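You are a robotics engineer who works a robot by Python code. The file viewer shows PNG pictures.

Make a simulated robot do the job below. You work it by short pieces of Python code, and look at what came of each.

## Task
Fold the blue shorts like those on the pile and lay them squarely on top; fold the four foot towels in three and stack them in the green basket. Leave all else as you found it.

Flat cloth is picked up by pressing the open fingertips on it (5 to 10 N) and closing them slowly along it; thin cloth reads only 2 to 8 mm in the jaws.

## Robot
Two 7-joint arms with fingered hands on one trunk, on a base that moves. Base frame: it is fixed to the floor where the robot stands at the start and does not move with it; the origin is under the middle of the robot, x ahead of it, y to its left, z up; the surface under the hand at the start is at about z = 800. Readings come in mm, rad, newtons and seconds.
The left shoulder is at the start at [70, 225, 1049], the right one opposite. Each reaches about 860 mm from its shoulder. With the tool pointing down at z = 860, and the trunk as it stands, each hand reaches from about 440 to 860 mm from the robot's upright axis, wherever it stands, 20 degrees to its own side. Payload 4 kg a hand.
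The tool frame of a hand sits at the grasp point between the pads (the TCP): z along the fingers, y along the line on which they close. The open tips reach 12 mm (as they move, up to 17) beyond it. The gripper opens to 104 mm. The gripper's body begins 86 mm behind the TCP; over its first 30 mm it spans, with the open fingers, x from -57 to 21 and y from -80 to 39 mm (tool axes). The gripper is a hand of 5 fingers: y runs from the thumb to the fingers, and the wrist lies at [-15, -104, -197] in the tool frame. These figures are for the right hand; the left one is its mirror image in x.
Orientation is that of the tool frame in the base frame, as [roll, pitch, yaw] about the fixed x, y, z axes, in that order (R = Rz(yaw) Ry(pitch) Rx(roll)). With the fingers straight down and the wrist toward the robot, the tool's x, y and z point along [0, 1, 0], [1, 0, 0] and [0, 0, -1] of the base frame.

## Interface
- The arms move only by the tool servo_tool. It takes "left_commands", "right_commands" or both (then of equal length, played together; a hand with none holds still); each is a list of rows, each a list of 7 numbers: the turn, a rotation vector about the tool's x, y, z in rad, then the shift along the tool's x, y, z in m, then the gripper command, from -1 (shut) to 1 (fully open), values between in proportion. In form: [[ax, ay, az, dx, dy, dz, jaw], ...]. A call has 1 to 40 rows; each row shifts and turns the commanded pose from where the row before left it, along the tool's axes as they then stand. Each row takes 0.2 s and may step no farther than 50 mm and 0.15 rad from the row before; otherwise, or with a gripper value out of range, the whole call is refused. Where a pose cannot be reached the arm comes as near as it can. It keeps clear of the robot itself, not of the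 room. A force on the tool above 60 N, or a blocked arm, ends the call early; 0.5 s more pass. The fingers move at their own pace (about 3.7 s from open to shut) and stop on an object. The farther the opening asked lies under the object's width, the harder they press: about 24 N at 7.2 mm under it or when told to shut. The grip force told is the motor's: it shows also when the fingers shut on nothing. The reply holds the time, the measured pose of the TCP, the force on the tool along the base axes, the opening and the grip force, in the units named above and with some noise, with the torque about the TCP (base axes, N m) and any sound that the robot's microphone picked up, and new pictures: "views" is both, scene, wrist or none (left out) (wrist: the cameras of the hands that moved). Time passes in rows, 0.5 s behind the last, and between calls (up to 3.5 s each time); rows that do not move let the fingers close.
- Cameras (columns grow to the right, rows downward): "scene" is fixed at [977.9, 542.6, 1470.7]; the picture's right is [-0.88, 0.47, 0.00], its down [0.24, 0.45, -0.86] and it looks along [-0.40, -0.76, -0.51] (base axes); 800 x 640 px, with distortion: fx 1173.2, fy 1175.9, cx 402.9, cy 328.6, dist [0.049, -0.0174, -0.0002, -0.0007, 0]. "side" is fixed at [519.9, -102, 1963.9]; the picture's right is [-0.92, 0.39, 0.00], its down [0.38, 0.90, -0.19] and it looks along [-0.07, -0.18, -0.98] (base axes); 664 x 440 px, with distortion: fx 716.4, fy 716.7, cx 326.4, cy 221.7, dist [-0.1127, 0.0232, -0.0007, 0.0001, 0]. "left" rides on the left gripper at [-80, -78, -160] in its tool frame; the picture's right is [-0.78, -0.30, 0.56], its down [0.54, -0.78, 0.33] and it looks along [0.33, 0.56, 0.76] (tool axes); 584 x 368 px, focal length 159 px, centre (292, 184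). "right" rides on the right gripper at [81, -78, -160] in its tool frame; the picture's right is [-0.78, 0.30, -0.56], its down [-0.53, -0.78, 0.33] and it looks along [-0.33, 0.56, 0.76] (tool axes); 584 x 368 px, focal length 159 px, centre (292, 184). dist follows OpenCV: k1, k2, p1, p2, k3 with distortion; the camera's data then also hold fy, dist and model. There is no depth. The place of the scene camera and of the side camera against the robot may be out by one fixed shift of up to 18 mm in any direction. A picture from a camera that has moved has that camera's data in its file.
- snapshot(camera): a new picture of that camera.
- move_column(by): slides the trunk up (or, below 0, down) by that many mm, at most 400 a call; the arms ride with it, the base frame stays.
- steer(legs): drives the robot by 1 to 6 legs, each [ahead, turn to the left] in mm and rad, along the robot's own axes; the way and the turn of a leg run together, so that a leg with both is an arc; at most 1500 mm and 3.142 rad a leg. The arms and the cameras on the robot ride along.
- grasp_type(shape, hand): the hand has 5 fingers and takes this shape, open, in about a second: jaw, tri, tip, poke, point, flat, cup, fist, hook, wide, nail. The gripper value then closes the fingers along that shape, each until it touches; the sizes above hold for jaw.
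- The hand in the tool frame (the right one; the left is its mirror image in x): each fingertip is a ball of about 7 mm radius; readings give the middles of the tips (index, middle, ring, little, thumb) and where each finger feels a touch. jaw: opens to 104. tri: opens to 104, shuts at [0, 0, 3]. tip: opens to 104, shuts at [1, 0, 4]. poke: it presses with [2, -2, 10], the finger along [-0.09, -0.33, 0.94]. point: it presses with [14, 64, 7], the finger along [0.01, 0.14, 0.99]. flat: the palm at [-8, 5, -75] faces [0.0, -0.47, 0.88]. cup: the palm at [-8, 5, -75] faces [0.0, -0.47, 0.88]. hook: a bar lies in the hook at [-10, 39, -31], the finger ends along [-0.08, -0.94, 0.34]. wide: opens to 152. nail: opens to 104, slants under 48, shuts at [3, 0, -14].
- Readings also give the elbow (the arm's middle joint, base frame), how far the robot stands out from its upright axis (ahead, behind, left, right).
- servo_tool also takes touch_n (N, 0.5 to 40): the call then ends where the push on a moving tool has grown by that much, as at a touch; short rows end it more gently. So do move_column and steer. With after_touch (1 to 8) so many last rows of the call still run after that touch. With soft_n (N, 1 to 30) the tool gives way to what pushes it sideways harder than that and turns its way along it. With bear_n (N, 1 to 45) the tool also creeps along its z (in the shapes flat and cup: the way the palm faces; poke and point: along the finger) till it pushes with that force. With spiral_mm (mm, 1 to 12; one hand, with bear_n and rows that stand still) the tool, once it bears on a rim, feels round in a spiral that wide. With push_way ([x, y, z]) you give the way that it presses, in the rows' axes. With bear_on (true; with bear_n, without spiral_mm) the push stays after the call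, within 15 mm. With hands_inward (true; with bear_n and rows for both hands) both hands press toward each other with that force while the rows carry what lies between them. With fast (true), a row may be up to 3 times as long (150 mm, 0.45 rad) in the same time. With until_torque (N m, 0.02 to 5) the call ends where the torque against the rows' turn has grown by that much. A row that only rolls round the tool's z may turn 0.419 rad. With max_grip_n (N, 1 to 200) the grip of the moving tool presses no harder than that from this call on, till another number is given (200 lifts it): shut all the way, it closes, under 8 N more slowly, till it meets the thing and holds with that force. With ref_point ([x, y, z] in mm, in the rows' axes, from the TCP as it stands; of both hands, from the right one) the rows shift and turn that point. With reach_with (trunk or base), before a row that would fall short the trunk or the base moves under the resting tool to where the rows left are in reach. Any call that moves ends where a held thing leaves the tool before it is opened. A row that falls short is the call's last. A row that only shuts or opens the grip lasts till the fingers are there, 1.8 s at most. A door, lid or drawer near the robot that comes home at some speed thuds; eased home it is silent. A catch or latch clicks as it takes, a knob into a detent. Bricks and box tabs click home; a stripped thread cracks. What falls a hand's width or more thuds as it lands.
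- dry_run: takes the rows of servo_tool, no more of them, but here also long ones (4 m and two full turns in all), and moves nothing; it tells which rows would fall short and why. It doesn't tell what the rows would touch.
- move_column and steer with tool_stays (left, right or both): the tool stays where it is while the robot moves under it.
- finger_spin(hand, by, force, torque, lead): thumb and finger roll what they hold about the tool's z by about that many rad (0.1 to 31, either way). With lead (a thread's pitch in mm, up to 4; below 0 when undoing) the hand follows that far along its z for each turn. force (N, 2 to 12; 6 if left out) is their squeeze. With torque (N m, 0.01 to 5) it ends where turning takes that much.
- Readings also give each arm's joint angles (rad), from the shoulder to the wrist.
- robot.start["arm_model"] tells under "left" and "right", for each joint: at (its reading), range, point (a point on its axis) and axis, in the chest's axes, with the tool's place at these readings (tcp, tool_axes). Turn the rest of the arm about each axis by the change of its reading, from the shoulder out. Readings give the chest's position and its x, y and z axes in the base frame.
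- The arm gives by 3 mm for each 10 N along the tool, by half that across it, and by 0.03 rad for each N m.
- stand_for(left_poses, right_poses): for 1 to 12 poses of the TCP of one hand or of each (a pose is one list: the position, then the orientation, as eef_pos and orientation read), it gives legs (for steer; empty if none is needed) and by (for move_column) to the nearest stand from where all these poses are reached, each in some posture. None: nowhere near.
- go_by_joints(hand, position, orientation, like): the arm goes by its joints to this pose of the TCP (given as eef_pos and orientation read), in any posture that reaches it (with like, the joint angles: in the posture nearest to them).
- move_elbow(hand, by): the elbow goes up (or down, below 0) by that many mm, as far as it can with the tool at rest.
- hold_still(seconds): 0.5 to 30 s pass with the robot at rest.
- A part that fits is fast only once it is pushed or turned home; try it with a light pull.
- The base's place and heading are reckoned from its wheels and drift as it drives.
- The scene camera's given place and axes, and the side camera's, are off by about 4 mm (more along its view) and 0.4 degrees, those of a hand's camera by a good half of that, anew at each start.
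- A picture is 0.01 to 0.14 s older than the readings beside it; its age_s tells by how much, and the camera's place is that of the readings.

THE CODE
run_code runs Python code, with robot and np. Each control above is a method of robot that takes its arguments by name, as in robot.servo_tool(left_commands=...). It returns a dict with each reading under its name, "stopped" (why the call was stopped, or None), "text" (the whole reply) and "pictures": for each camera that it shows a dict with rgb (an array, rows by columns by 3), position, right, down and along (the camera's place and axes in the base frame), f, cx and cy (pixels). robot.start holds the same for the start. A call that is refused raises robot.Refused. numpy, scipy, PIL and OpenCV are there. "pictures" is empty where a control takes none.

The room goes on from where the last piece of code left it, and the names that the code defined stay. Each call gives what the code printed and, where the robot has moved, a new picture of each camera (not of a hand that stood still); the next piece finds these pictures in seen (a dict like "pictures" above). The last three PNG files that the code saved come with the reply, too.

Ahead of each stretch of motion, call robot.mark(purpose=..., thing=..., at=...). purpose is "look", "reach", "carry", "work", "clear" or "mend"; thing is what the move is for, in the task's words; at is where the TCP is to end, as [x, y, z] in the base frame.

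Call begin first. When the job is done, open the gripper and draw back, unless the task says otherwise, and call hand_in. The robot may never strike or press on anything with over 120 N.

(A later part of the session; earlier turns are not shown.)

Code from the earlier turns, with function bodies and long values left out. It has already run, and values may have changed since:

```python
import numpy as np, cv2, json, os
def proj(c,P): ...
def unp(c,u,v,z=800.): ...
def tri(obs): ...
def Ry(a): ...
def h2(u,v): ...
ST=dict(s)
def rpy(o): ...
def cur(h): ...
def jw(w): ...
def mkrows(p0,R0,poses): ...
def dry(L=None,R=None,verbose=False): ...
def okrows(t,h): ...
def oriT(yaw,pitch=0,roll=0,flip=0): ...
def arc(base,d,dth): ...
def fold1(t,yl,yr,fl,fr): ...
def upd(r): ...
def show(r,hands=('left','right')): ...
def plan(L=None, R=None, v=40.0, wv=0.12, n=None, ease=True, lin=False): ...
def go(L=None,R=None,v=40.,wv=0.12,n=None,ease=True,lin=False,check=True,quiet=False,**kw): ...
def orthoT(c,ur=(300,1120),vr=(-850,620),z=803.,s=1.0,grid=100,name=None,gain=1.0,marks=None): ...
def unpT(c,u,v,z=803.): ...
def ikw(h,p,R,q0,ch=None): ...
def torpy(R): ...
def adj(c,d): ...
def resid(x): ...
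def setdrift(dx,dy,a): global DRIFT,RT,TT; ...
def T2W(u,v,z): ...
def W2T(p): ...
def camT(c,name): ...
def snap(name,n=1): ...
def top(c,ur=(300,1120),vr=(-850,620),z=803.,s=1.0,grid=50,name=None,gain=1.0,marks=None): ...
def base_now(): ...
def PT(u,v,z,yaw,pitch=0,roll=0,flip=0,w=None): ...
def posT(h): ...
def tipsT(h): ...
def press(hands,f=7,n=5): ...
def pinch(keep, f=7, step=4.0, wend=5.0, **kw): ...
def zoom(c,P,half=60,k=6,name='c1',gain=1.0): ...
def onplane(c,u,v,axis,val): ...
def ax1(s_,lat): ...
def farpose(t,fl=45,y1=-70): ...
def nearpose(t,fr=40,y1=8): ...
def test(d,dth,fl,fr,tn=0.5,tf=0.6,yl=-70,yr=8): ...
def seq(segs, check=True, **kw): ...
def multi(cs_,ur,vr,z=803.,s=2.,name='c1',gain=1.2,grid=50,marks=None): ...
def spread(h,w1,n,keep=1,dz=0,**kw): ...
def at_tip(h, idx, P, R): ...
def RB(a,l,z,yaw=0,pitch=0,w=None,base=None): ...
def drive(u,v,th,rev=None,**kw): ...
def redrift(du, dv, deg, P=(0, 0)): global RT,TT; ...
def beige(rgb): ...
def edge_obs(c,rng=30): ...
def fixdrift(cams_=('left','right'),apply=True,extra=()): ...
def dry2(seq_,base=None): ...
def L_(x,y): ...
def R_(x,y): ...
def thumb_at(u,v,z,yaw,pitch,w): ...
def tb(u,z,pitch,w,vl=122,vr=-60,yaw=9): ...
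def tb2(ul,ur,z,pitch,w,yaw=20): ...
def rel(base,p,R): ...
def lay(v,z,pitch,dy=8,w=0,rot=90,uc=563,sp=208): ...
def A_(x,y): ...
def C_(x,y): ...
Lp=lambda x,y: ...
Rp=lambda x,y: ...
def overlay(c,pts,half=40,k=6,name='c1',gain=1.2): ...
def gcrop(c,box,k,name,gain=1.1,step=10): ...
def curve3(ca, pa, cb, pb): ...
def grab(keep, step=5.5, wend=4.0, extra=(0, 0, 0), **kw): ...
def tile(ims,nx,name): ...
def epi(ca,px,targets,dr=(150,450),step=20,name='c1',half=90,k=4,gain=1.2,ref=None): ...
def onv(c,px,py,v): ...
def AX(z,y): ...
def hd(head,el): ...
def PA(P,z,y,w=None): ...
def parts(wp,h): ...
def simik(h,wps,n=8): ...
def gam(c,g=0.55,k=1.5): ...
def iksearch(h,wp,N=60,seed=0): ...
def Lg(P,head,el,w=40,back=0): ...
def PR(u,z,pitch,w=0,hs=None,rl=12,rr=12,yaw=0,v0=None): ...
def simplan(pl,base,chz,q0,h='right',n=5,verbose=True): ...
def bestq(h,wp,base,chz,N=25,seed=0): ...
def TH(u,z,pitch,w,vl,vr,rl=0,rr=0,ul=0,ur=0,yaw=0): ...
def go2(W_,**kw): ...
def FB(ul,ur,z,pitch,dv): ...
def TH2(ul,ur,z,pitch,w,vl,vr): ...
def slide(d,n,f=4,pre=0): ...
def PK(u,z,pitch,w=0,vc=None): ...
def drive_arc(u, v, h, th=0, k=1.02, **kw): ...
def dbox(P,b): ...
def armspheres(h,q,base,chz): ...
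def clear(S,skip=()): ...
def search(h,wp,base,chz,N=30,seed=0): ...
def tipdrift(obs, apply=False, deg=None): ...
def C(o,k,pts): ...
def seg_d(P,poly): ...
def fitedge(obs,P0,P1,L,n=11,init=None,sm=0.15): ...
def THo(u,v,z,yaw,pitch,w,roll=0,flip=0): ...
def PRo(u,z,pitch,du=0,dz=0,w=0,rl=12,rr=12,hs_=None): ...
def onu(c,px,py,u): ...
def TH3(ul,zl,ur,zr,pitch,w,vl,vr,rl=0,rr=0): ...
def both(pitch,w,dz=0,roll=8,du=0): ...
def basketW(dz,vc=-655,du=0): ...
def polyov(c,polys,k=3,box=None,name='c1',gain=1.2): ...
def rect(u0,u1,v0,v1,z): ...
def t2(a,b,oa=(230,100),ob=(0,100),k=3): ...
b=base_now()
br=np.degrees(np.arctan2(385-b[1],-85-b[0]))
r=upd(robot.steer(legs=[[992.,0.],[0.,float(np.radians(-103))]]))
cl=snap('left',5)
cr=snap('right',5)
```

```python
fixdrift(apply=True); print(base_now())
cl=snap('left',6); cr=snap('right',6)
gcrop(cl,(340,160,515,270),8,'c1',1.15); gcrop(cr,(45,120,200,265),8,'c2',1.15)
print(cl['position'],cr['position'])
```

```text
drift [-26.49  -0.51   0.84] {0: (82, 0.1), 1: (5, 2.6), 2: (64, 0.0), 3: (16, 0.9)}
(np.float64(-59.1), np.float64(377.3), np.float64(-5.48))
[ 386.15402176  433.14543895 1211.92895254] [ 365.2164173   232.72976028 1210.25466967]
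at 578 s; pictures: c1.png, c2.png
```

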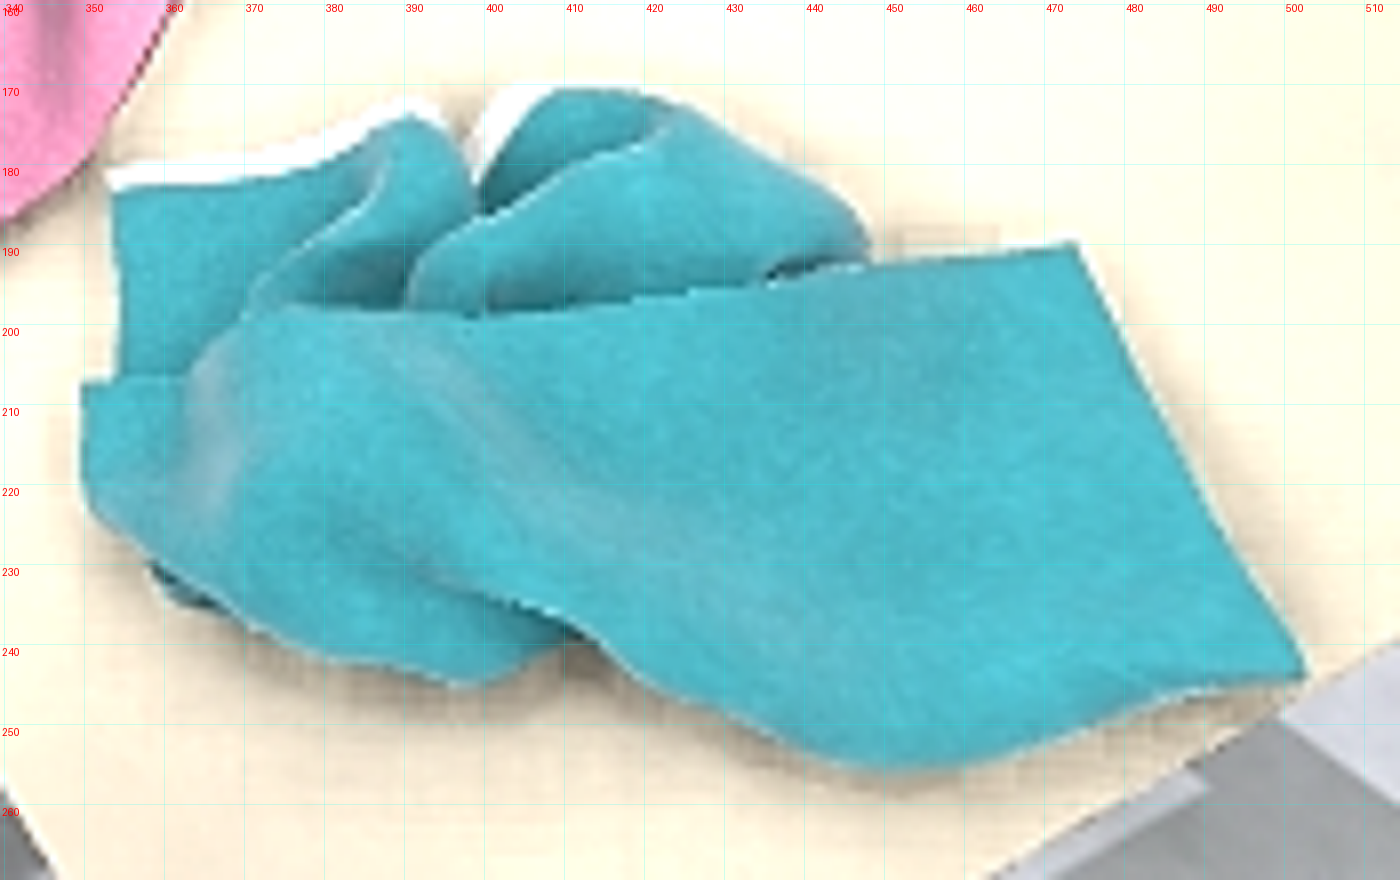

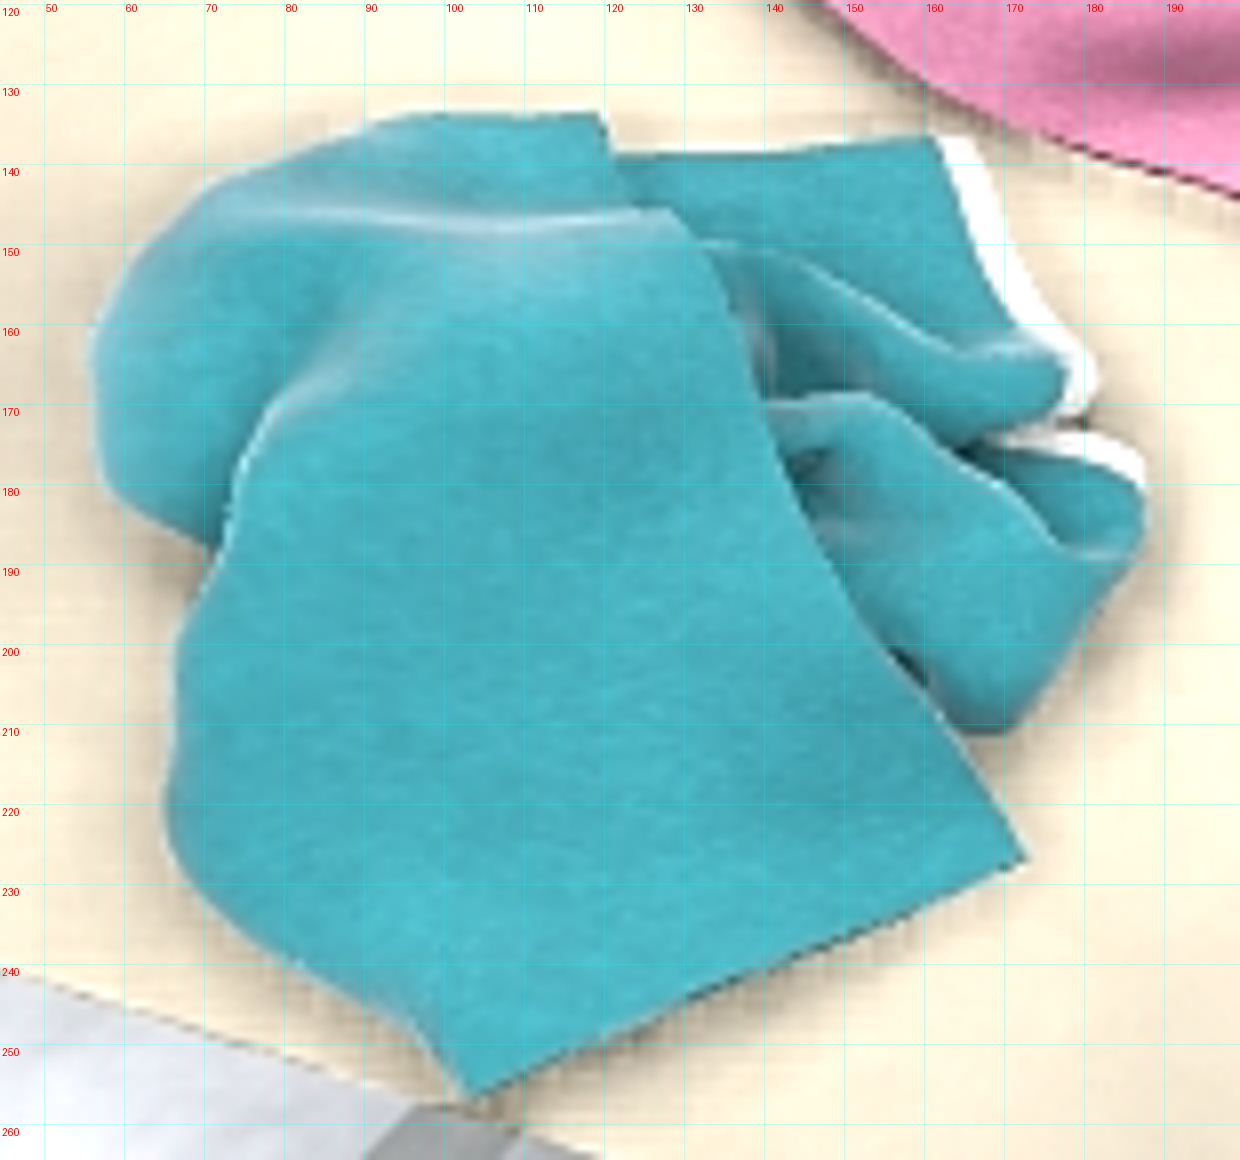

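```python
def t3(a,b): 
    P,e=tri([(cl,*a),(cr,*b)]); return P.round(1).tolist(),float(np.abs(e).max().round(1))
print('P1',t3((473.6,189.8),(172.7,226.8)))
print('P2',t3((349.4,207.2),(119.3,133.5)))
print('fold',t3((502.8,244),(103,257)))
print('band corner',t3((352.5,181),(165.5,136.3)))
pl=[(473.6,189.8),(460,191.3),(447,192.7),(435,195),(420,197),(400,199.3),(388,198.6),(375,197.5),(368,200.5),(363,206.3),(349.4,207.2)]
pr=[(172.7,226.8),(165,214),(157,202.5),(150,193),(144,182),(140,170),(137,159),(133,151),(128,145.6),(123,143),(119.3,133.5)]
print(curve3(cl,pl,cr,pr))
print(curve3(cl,[(349.4,207.2),(349.3,215),(351,224),(360,230.5),(370,237.5)],cr,[(119.3,133.5),(108,134),(96,133.7),(83,138),(70,143.5),(61,152),(56,163),(57,177)]))
print(curve3(cl,[(473.6,189.8),(481,205),(490,222),(502.8,244)],cr,[(172.7,226.8),(150,236.5),(125,246.5),(103,257)]))
```

```text
P1 ([443.2, 264.9, 811.8], 0.8)
P2 ([561.9, 454.0, 813.4], 0.4)
fold ([364.7, 315.9, 822.7], 0.9)
band corner ([617.5, 401.9, 807.5], 0.3)
[[442.9 269.6 823.4   0.    6. ]
 [451.9 285.6 828.3   0.   24. ]
 [459.9 303.2 838.4   0.   45. ]
 [467.8 318.5 839.2   0.   62. ]
 [478.7 338.6 844.2   0.1  86. ]
 [499.  363.7 835.7   0.4 112. ]
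 [512.7 379.4 841.8   0.  133. ]
 [521.3 398.6 867.4   0.  168. ]
 [525.4 412.7 867.5   0.  186. ]
 [554.1 427.3 786.3   0.  158. ]
 [561.9 454.  813.4   1.3 199. ]]
[[561.9 454.  813.4   1.3   0. ]
 [549.5 467.1 808.    0.   27. ]
 [528.1 477.6 810.4   0.   67. ]
 [498.  468.6 830.3   0.  104. ]
 [473.6 461.  836.4   0.  139. ]]
[[443.2 264.9 811.8   2.7   0. ]
 [420.4 280.  810.7   0.   46. ]
 [395.  297.2 816.1   0.  108. ]
 [365.7 315.2 820.6   0.  192. ]]
at 578 s; pictures: none, as the robot has not moved
```

```python
b=base_now()
for dz in (0,100,200):
    for p in (-25,-35,-45):
        Wp=[(PT(560,470,960,-15,p/2,w=45),PT(470,260,900,-20,p/2,w=45)),(PT(548,440,825,-25,p,w=45),PT(450,285,825,-31,p,w=45))]
        print(dz,p,dry2(Wp,base=(b[0],b[1],b[2],dz)))
print(ST['trunk travel left (down, up)'], tipsT('right'), ST['right_fingertips'])
```

```text
0 -25 every row is in reach
0 -35 every row is in reach
0 -45 every row is in reach
100 -25 every row is in reach
100 -35 every row is in reach
100 -45 left hand would fall short: row 2 (row 2: the arm is stretched; short by 23.0 mm and 0.07 rad; the last pose is in reach with the trunk moved by -100.0 mm; with reach_wit
200 -25 every row is in reach
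200 -35 left hand would fall short: row 2 (row 2: the arm is stretched; short by 36.0 mm and 0.087 rad; the last pose is in reach with the trunk moved by -200.0 mm; with reach_wi
200 -45 left hand would fall short: row 2 (row 2: the arm is stretched; short by 67.0 mm and 0.209 rad; the last pose is in reach with the trunk moved by -200.0 mm; with reach_wi
[-707.0, 233.0] [[ 491.2  162.1 1058.4]
 [ 491.8  145.2 1057.5]
 [ 493.1  128.5 1062.4]
 [ 492.   113.2 1074. ]
 [ 422.5  156.9 1052.6]] [[6.1, 33.6, 3.7], [-10.8, 34.2, 4.6], [-27.5, 36.0, -0.1], [-42.8, 36.0, -11.8], [0.7, -35.3, 3.2]]
at 578 s; pictures: scene, side
```

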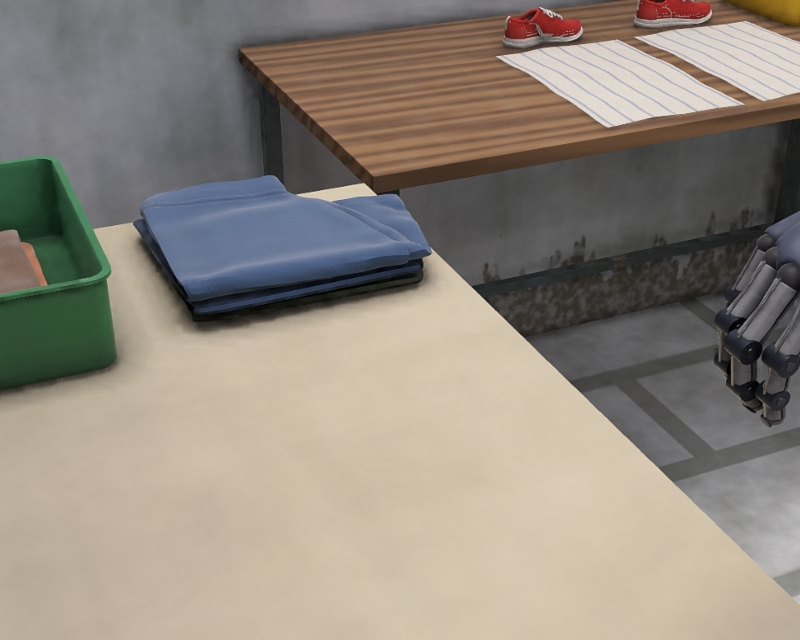

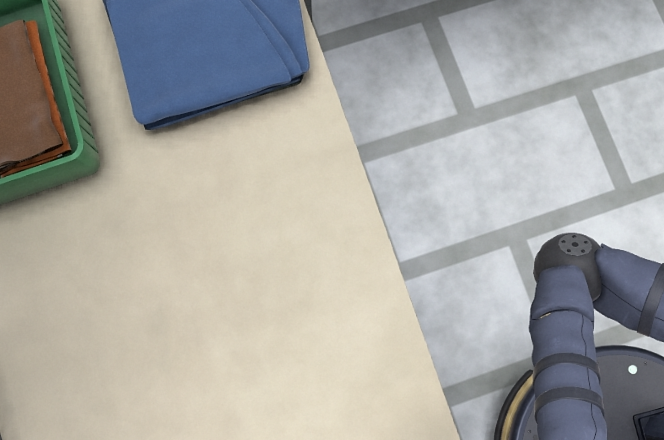

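```python
def FGo(u,v,z,yaw,pitch,w,roll=0):
    # pose by the point between index and middle fingertip, in line with the thumb
    R=oriT(yaw,pitch,roll); return (T2W(u,v,z)-R@np.array([0,(w/2+7),4.0]),R,w)
for ro in (-12,12):
    p,R,_=FGo(466,277,810,-38,-35,48,ro); print(ro,[W2T(p+R@np.array(t)).round(1).tolist() for t in [[6.1,30.5,3.7],[-10.8,31,4.6],[-27.5,32.5,-0.1],[-42.8,33,-11.8],[0.7,-31.5,3.2]]],parts((p,R,0),'right'))
print('lobe',t3((448,189),(168,211.5)),t3((426,172.5),(183,189)))
robot.mark(purpose='reach',thing='teal foot towel, corners of the top edge',at=T2W(450,290,830).round().tolist())
r=go(L=[FGo(585,455,930,-20,-15,48)],R=[FGo(470,272,860,-38,-33,48,-10)])
cl=snap('left',5); cr=snap('right',5)
zoom(cr,[460,290,815],60,8,'c1',1.15); zoom(cl,[540,420,820],70,7,'c2',1.15)
multi([cl,cr],(340,650),(220,520),z=812,s=2.5,name='c3',gain=1.0)
```

```text
-12 [[468.9, 282.3, 809.5], [460.2, 268.0, 811.4], [455.3, 252.3, 817.1], [454.5, 237.0, 828.8], [426.5, 309.0, 846.4]] {'wrist': [486.0, 296.0, 1051.0], 'cam': [530.0, 371.0, 990.0], 'little': [450.0, 242.0, 842.0]}
12 [[470.0, 281.4, 811.6], [458.3, 269.8, 807.7], [449.1, 255.0, 807.7], [442.5, 238.1, 814.2], [426.4, 308.6, 846.6]] {'wrist': [432.0, 232.0, 1046.0], 'cam': [504.0, 305.0, 1018.0], 'little': [436.0, 241.0, 827.0]}
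lobe ([465.8, 289.0, 815.6], 1.3) ([510.2, 292.1, 836.8], 0.1)
rows 10, wall 4s; err {'left': [64.6, 24.2, -0.4], 'right': [64.8, 24.0, 0.7]}
t=581.0 stopped=None
 left: T[558.2, 464.3, 941.5] F=[-0.3, -1.3, 1.9] w=47.6 g=0.1 elbowT=[316.0, 727.0, 1107.0]
 right: T[452.2, 286.5, 880.9] F=[-0.9, 0.7, -0.5] w=47.6 g=0.0 elbowT=[275.0, 56.0, 1074.0]
  left joints allow a turn about the tool's z of: [1.571, -2.094]
  right joints allow a turn about the tool's z of: [1.047, -2.443]
at 581 s; pictures: scene, right, left, side, c1.png, c2.png, c3.png
```

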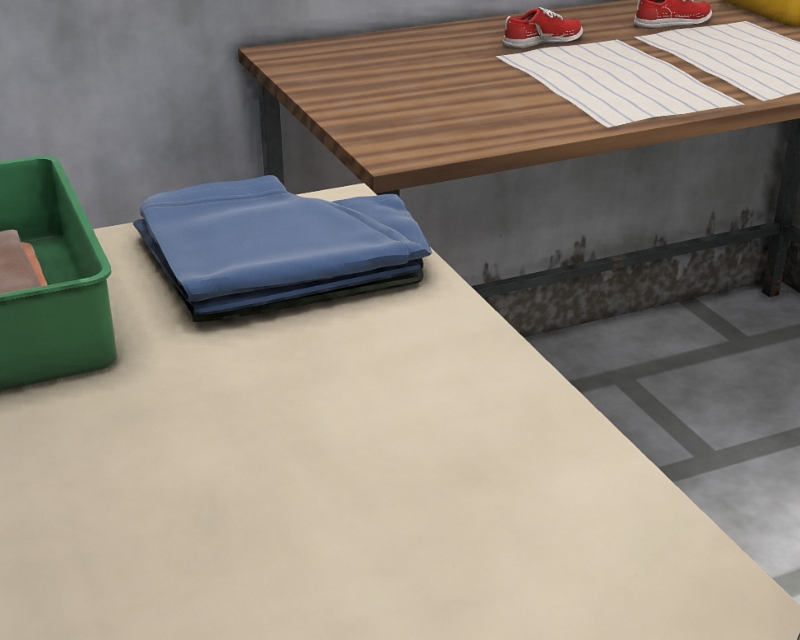

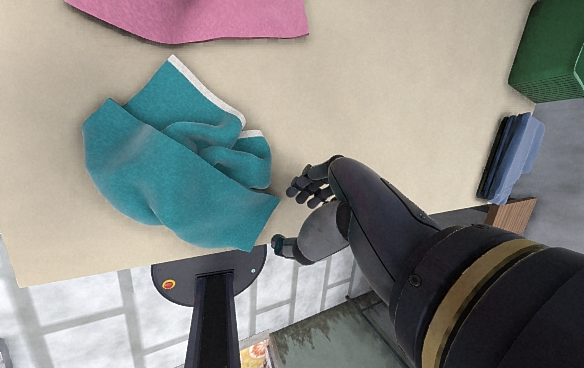

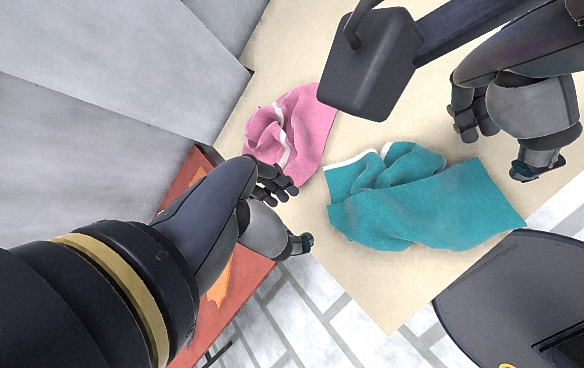

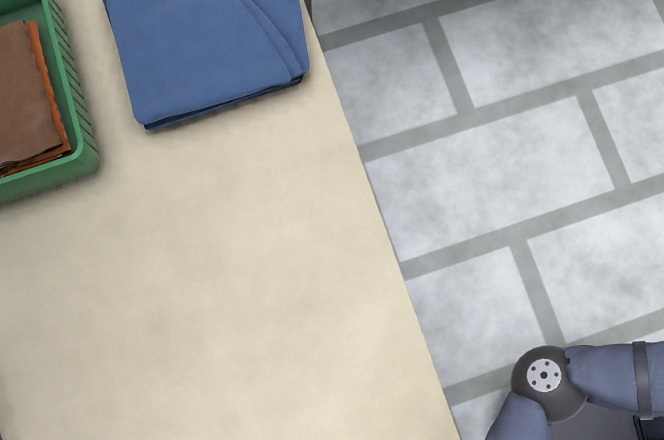

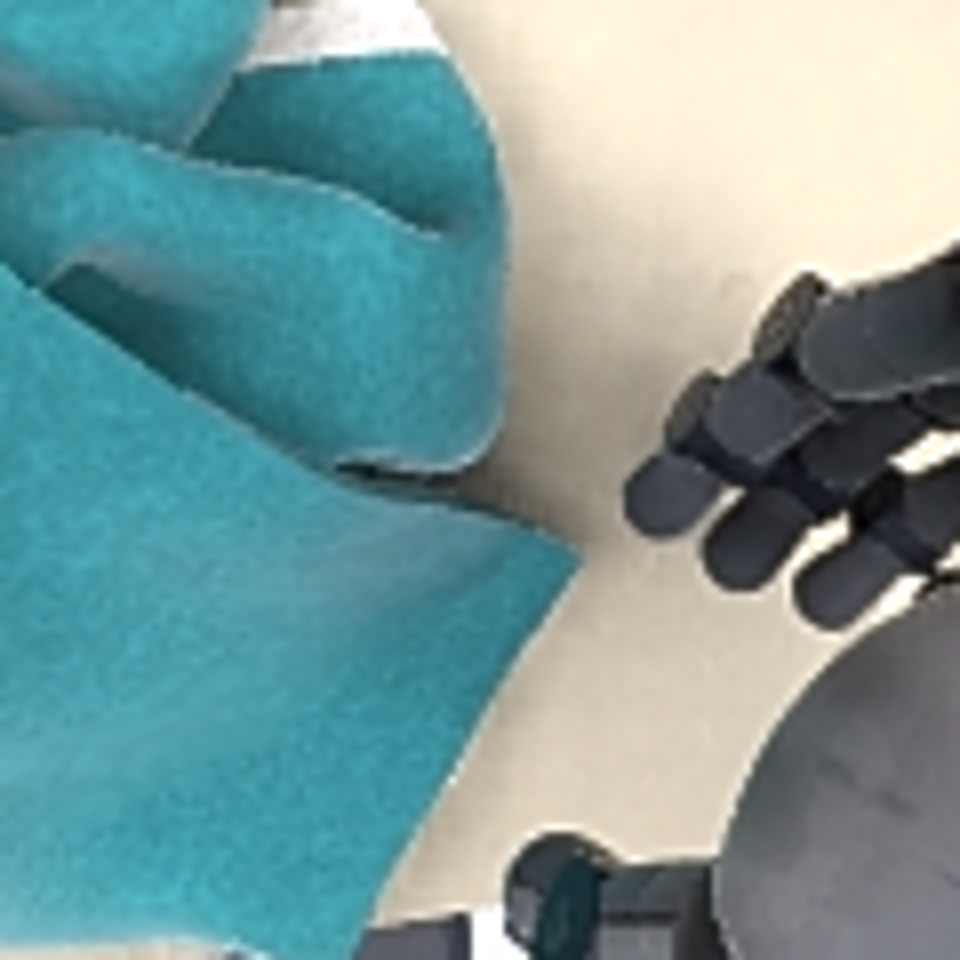

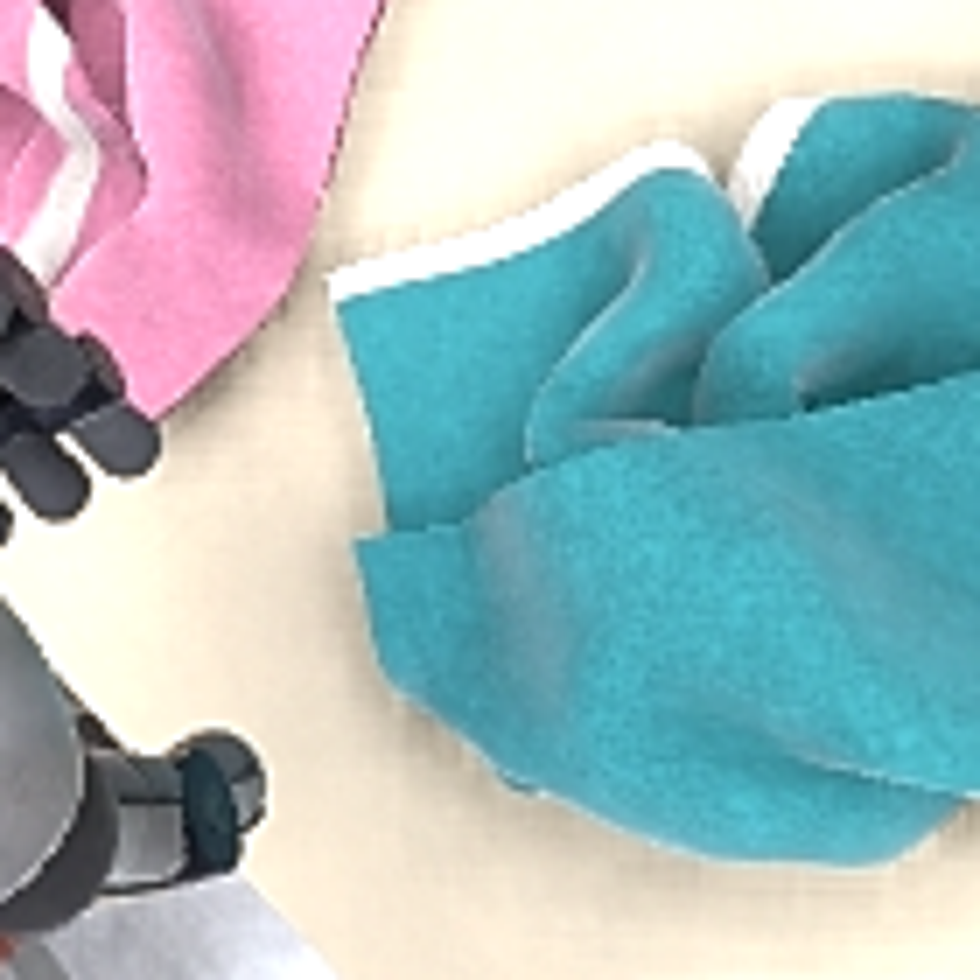

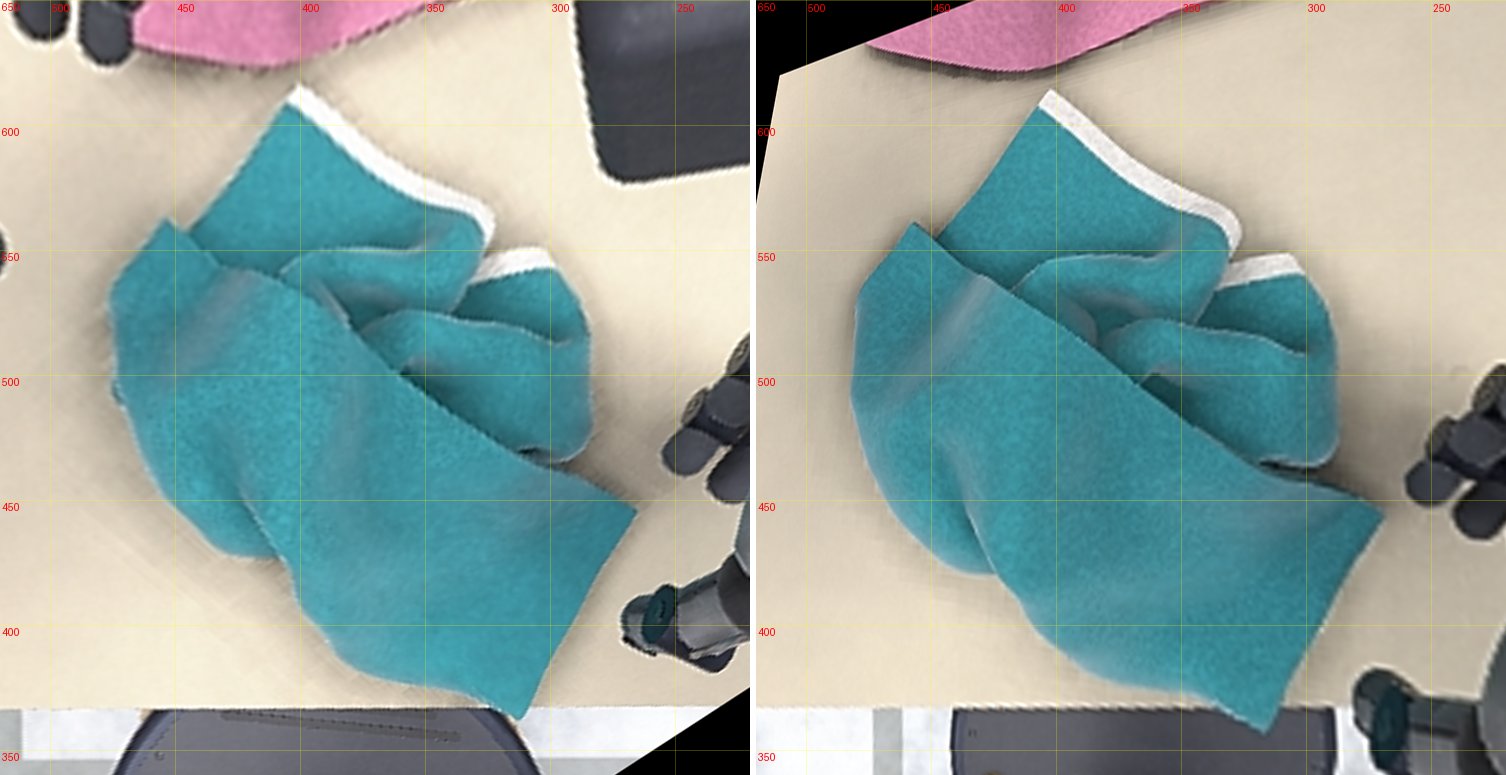

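```python
r=go(R=[FGo(469,284,835,-28,-36,48,8),FGo(467,285.5,813,-26,-36,48,12)],v=14,wv=0.1)
r=go(R=[FGo(452,292.5,813,-26,-36,48,12)],n=4)
print(tipsT('right'))
cl=snap('left',4); cr=snap('right',4)
zoom(cr,[452,292,815],45,10,'c1',1.25); zoom(cl,[452,292,815],45,10,'c2',1.25)
```

```text
rows 7, wall 5s; err {'right': [63.5, 24.7, -0.1]}
t=582.9 stopped=None
 right: T[445.4, 294.7, 834.3] F=[-0.3, -0.2, -0.8] w=47.6 g=0.0 elbowT=[229.0, 12.0, 1028.0]
  right joints allow a turn about the tool's z of: [1.571, -2.443]
rows 4, wall 6s; err {'right': [64.2, 24.6, -0.7]}
t=584.1 stopped=None
 right: T[431.1, 301.5, 833.7] F=[0.9, 0.5, -0.9] w=47.6 g=0.2 elbowT=[224.0, 10.0, 1023.0]
  right joints allow a turn about the tool's z of: [1.571, -2.443]
[[455.1 297.  813.2]
 [446.5 282.9 810.7]
 [440.2 268.2 810.5]
 [437.3 248.3 816. ]
 [406.3 314.  850.8]]
at 584 s; pictures: scene, right, side, c1.png, c2.png
```

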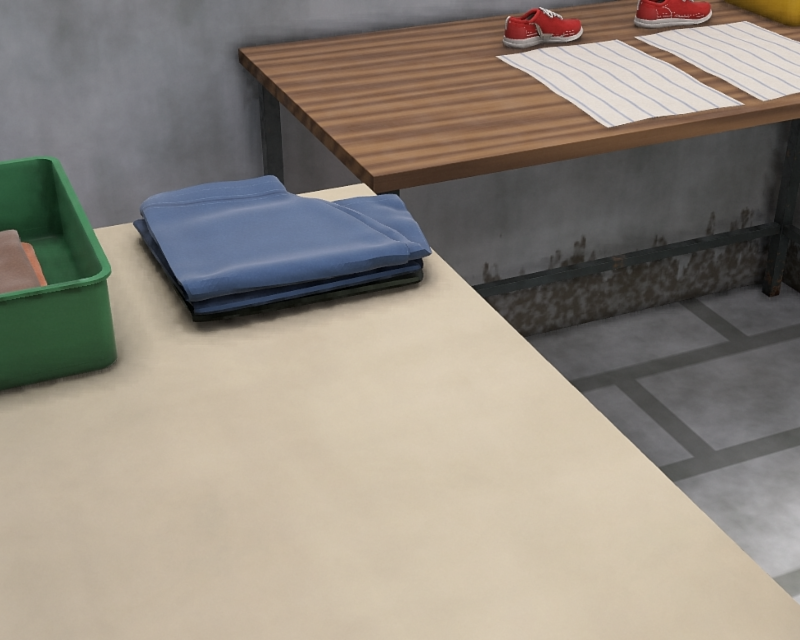

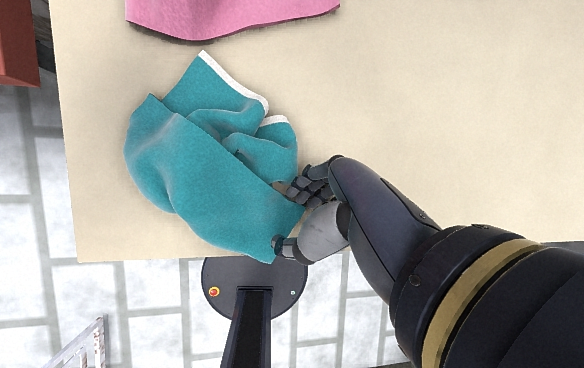

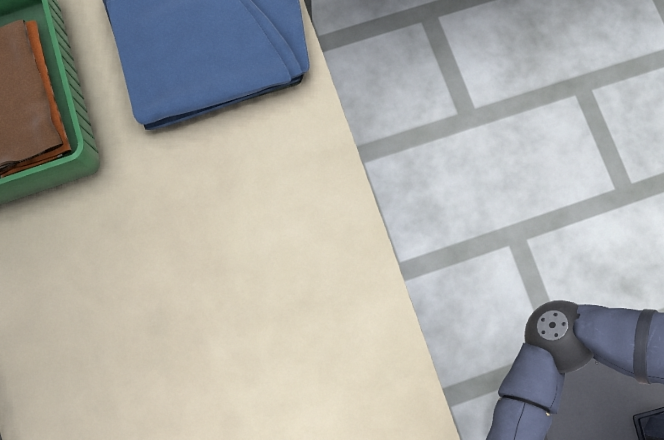

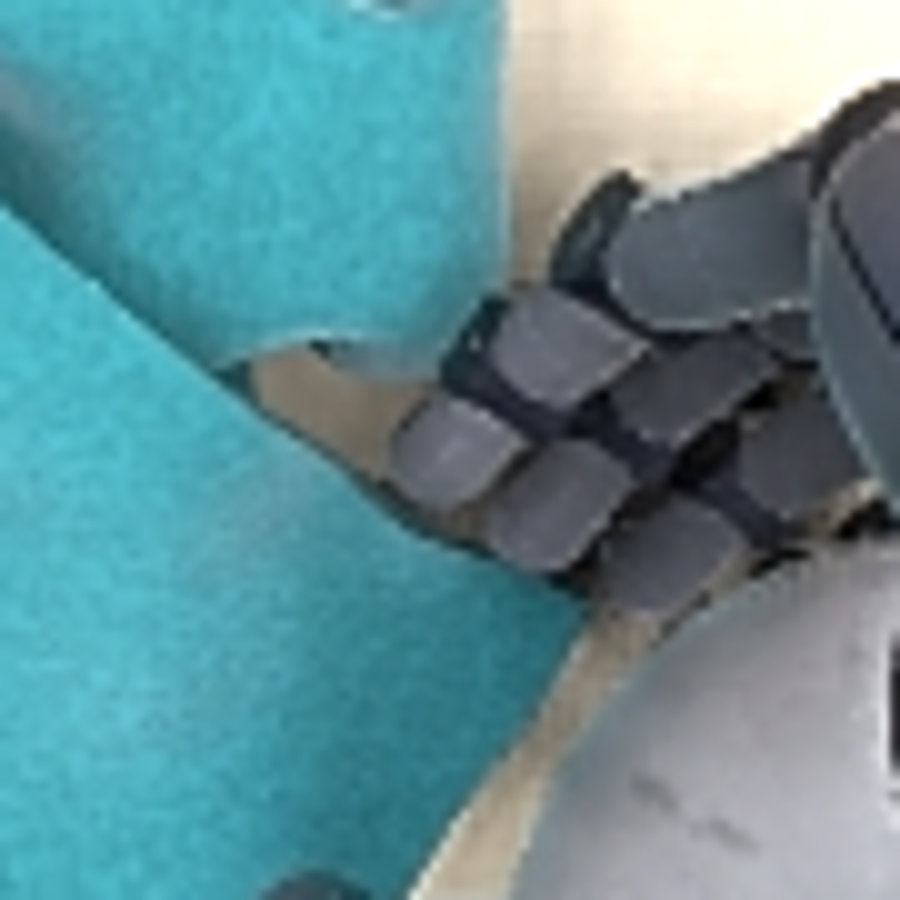

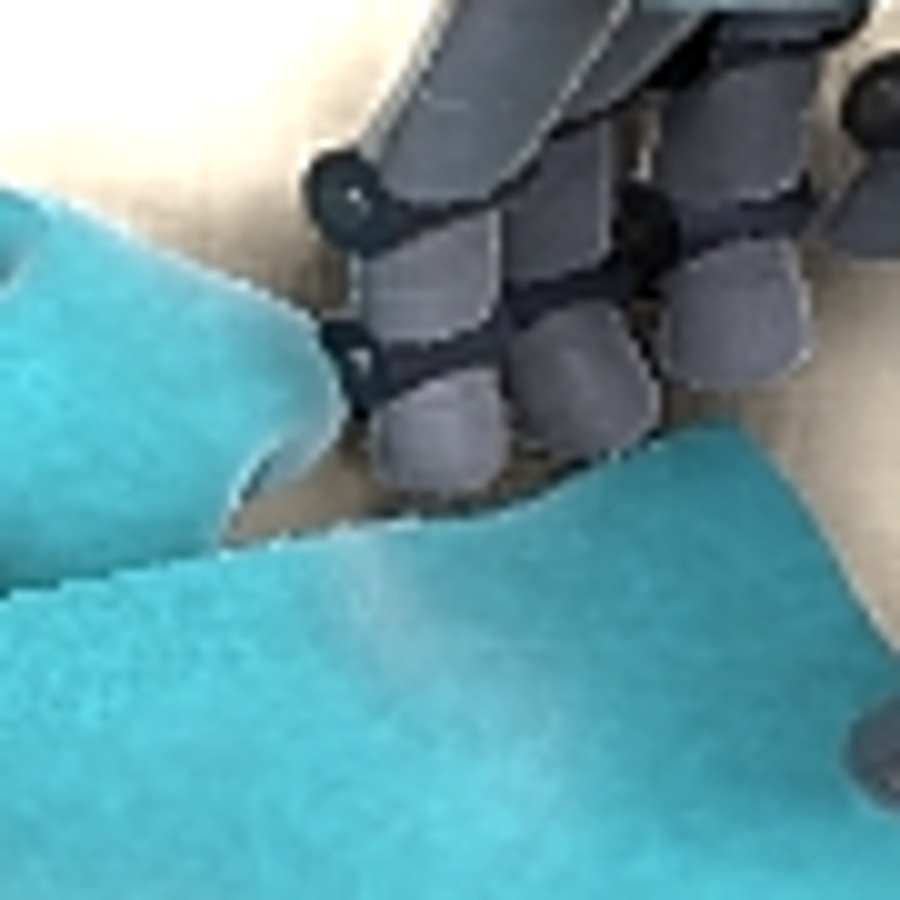

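```python
orr=proj(cr,np.array([452,292,815.])).astype(int)-45; ol=proj(cl,np.array([452,292,815.])).astype(int)-45
print(cl['position'].round(),cr['position'].round())
print('P1',tri([(cr,*C(orr,10,[(590,607)])[0]),(cl,*C(ol,10,[(738,425)])[0])]))
pl=C(ol,10,[(738,425),(680,432),(610,460),(540,495),(480,517),(400,522),(320,535),(230,548),(100,578),(0,598)])
pr=C(orr,10,[(590,607),(520,572),(460,548),(415,530),(365,485),(300,440),(230,385),(150,325),(70,255),(0,205)])
print(curve3(cl,pl,cr,pr))
print('index',tri([(cr,*C(orr,10,[(440,462)])[0]),(cl,*C(ol,10,[(438,440)])[0])]))
print('long edge',curve3(cl,C(ol,10,[(770,465),(815,530),(860,600),(895,650)]),cr,C(orr,10,[(590,607),(545,690),(500,765),(450,835),(410,895)])))
```

```text
[ 499.  399. 1116.] [ 484.  323. 1018.]
P1 (array([433.49616871, 275.76326719, 821.51328201]), [array([-0. , -0.1]), array([0.2, 0. ])])
[[434.1 276.6 823.5   0.    1. ]
 [441.1 286.6 838.9   0.   17. ]
 [444.4 293.8 840.9   0.   34. ]
 [446.6 300.2 838.6   0.   51. ]
 [447.9 303.  830.5   0.   62. ]
 [455.4 311.4 840.5   0.2  84. ]
 [461.6 319.1 846.3   0.  107. ]
 [468.4 327.4 852.1   0.  134. ]
 [476.4 337.7 848.3   0.  169. ]
 [483.1 346.5 848.2   0.6 199. ]]
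index (array([455.9560885 , 297.86322431, 833.84332205]), [array([-0.1, -1.5]), array([1.7, 0.6])])
long edge [[427.9 277.8 819.9   0.   25. ]
 [418.9 281.1 816.2   0.   64. ]
 [409.6 284.8 812.4   0.  104. ]
 [404.4 289.4 815.3   0.  136. ]]
at 584 s; pictures: none, as the robot has not moved
```

```python
r=go(R=[FGo(458,290,811,-26,-38,48,8),FGo(456,291,808.3,-26,-40,48,4),FGo(436,300.5,808.3,-26,-40,48,4)],v=5,wv=0.05,lin=True,ease=False)
print(tipsT('right'))
cl=snap('left',4); cr=snap('right',4)
zoom(cr,[440,298,812],45,10,'c1',1.25); zoom(cl,[440,298,812],45,10,'c2',1.25)
```

```text
rows 8, wall 9s; err {'right': [64.4, 24.5, -0.1]}
t=586.1 stopped=None
 right: T[417.0, 309.3, 831.2] F=[0.2, 0.6, -1.0] w=47.6 g=0.1 elbowT=[240.0, 30.0, 1032.0]
  right joints allow a turn about the tool's z of: [1.396, -2.443]
[[439.3 305.2 808.8]
 [431.7 290.3 808.1]
 [426.8 275.2 809.4]
 [426.1 255.6 816.5]
 [392.9 320.9 849.9]]
at 586 s; pictures: scene, right, side, c1.png, c2.png
```

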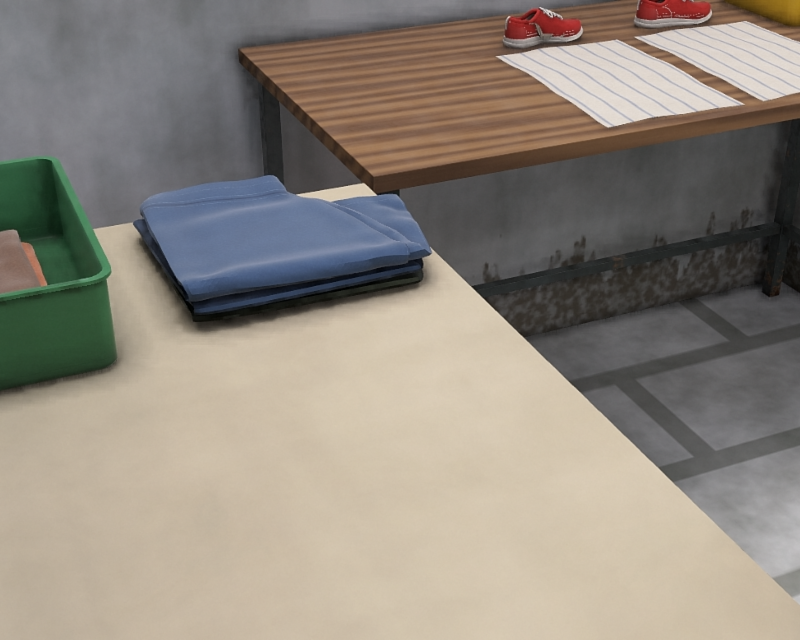

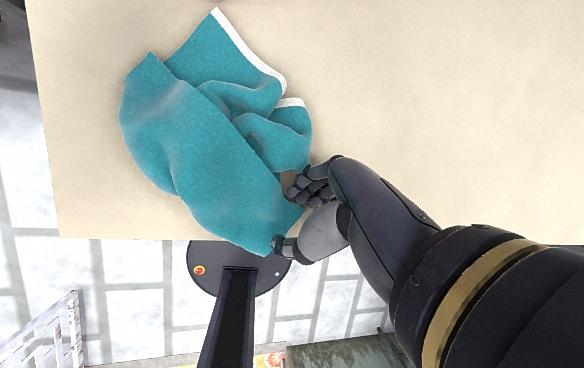

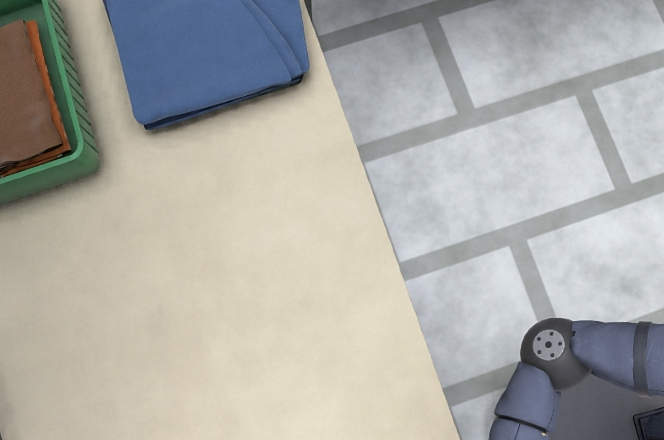

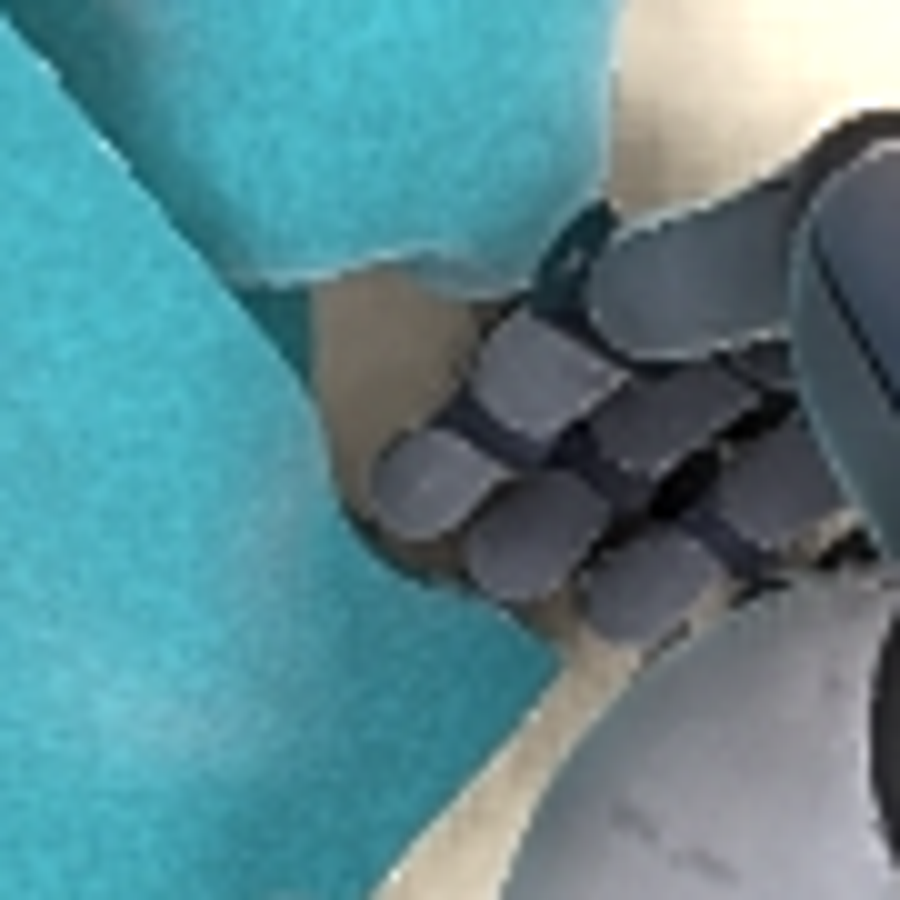

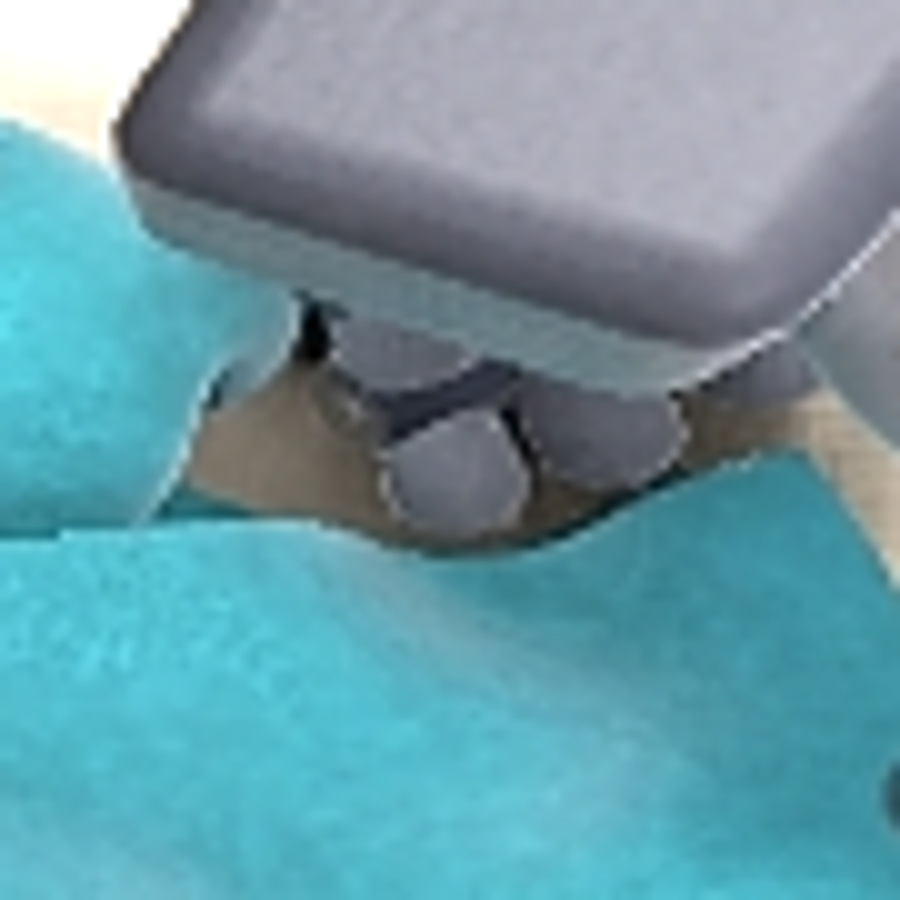

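```python
orr=proj(cr,np.array([440,298,812.])).astype(int)-45
pr=C(orr,10,[(562,655),(500,605),(420,585),(360,535),(330,470),(310,395),(240,305),(150,195),(70,95)])
for p,z in zip(pr,[805,808,810,812,822,832,838,840,842]): print(unp(cr,*p,z).round(1))
print('lower layer',unp(cr,*C(orr,10,[(312,290)])[0],805).round(),unp(cr,*C(orr,10,[(310,390)])[0],805).round(),'lobe',unp(cr,*C(orr,10,[(480,300)])[0],812).round(),unp(cr,*C(orr,10,[(300,280)])[0],825).round())
r=go(R=[FGo(445,297,808.3,-26,-38,48,4),FGo(450,306,808.3,-26,-36,48,4)],v=5,wv=0.05,ease=False)
print(tipsT('right'))
cl=snap('left',4); cr=snap('right',4)
zoom(cr,[440,305,812],45,10,'c1',1.25); zoom(cl,[440,305,812],45,10,'c2',1.25)
```

```text
[411.9 278.1 805. ]
[419.6 289.1 808. ]
[422.3 301.  810. ]
[429.2 310.4 812. ]
[439.9 317.1 822. ]
[450.9 322.1 832. ]
[461.1 331.7 838. ]
[471.8 342.4 840. ]
[480.9 351.3 842. ]
lower layer [459. 320. 805.] [446. 318. 805.] lobe [461. 299. 812.] [463. 324. 825.]
rows 4, wall 7s; err {'right': [64.1, 26.1, 0.8]}
t=587.4 stopped=None
 right: T[429.3, 317.1, 830.5] F=[-0.6, -0.4, -1.8] w=47.6 g=0.0 elbowT=[246.0, 39.0, 1034.0]
  right joints allow a turn about the tool's z of: [1.396, -2.443]
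[[452.7 312.3 809.4]
 [445.1 297.4 808.7]
 [440.1 282.4 810.3]
 [439.1 263.  817.9]
 [404.3 329.2 847.5]]
at 587 s; pictures: scene, right, side, c1.png, c2.png
```

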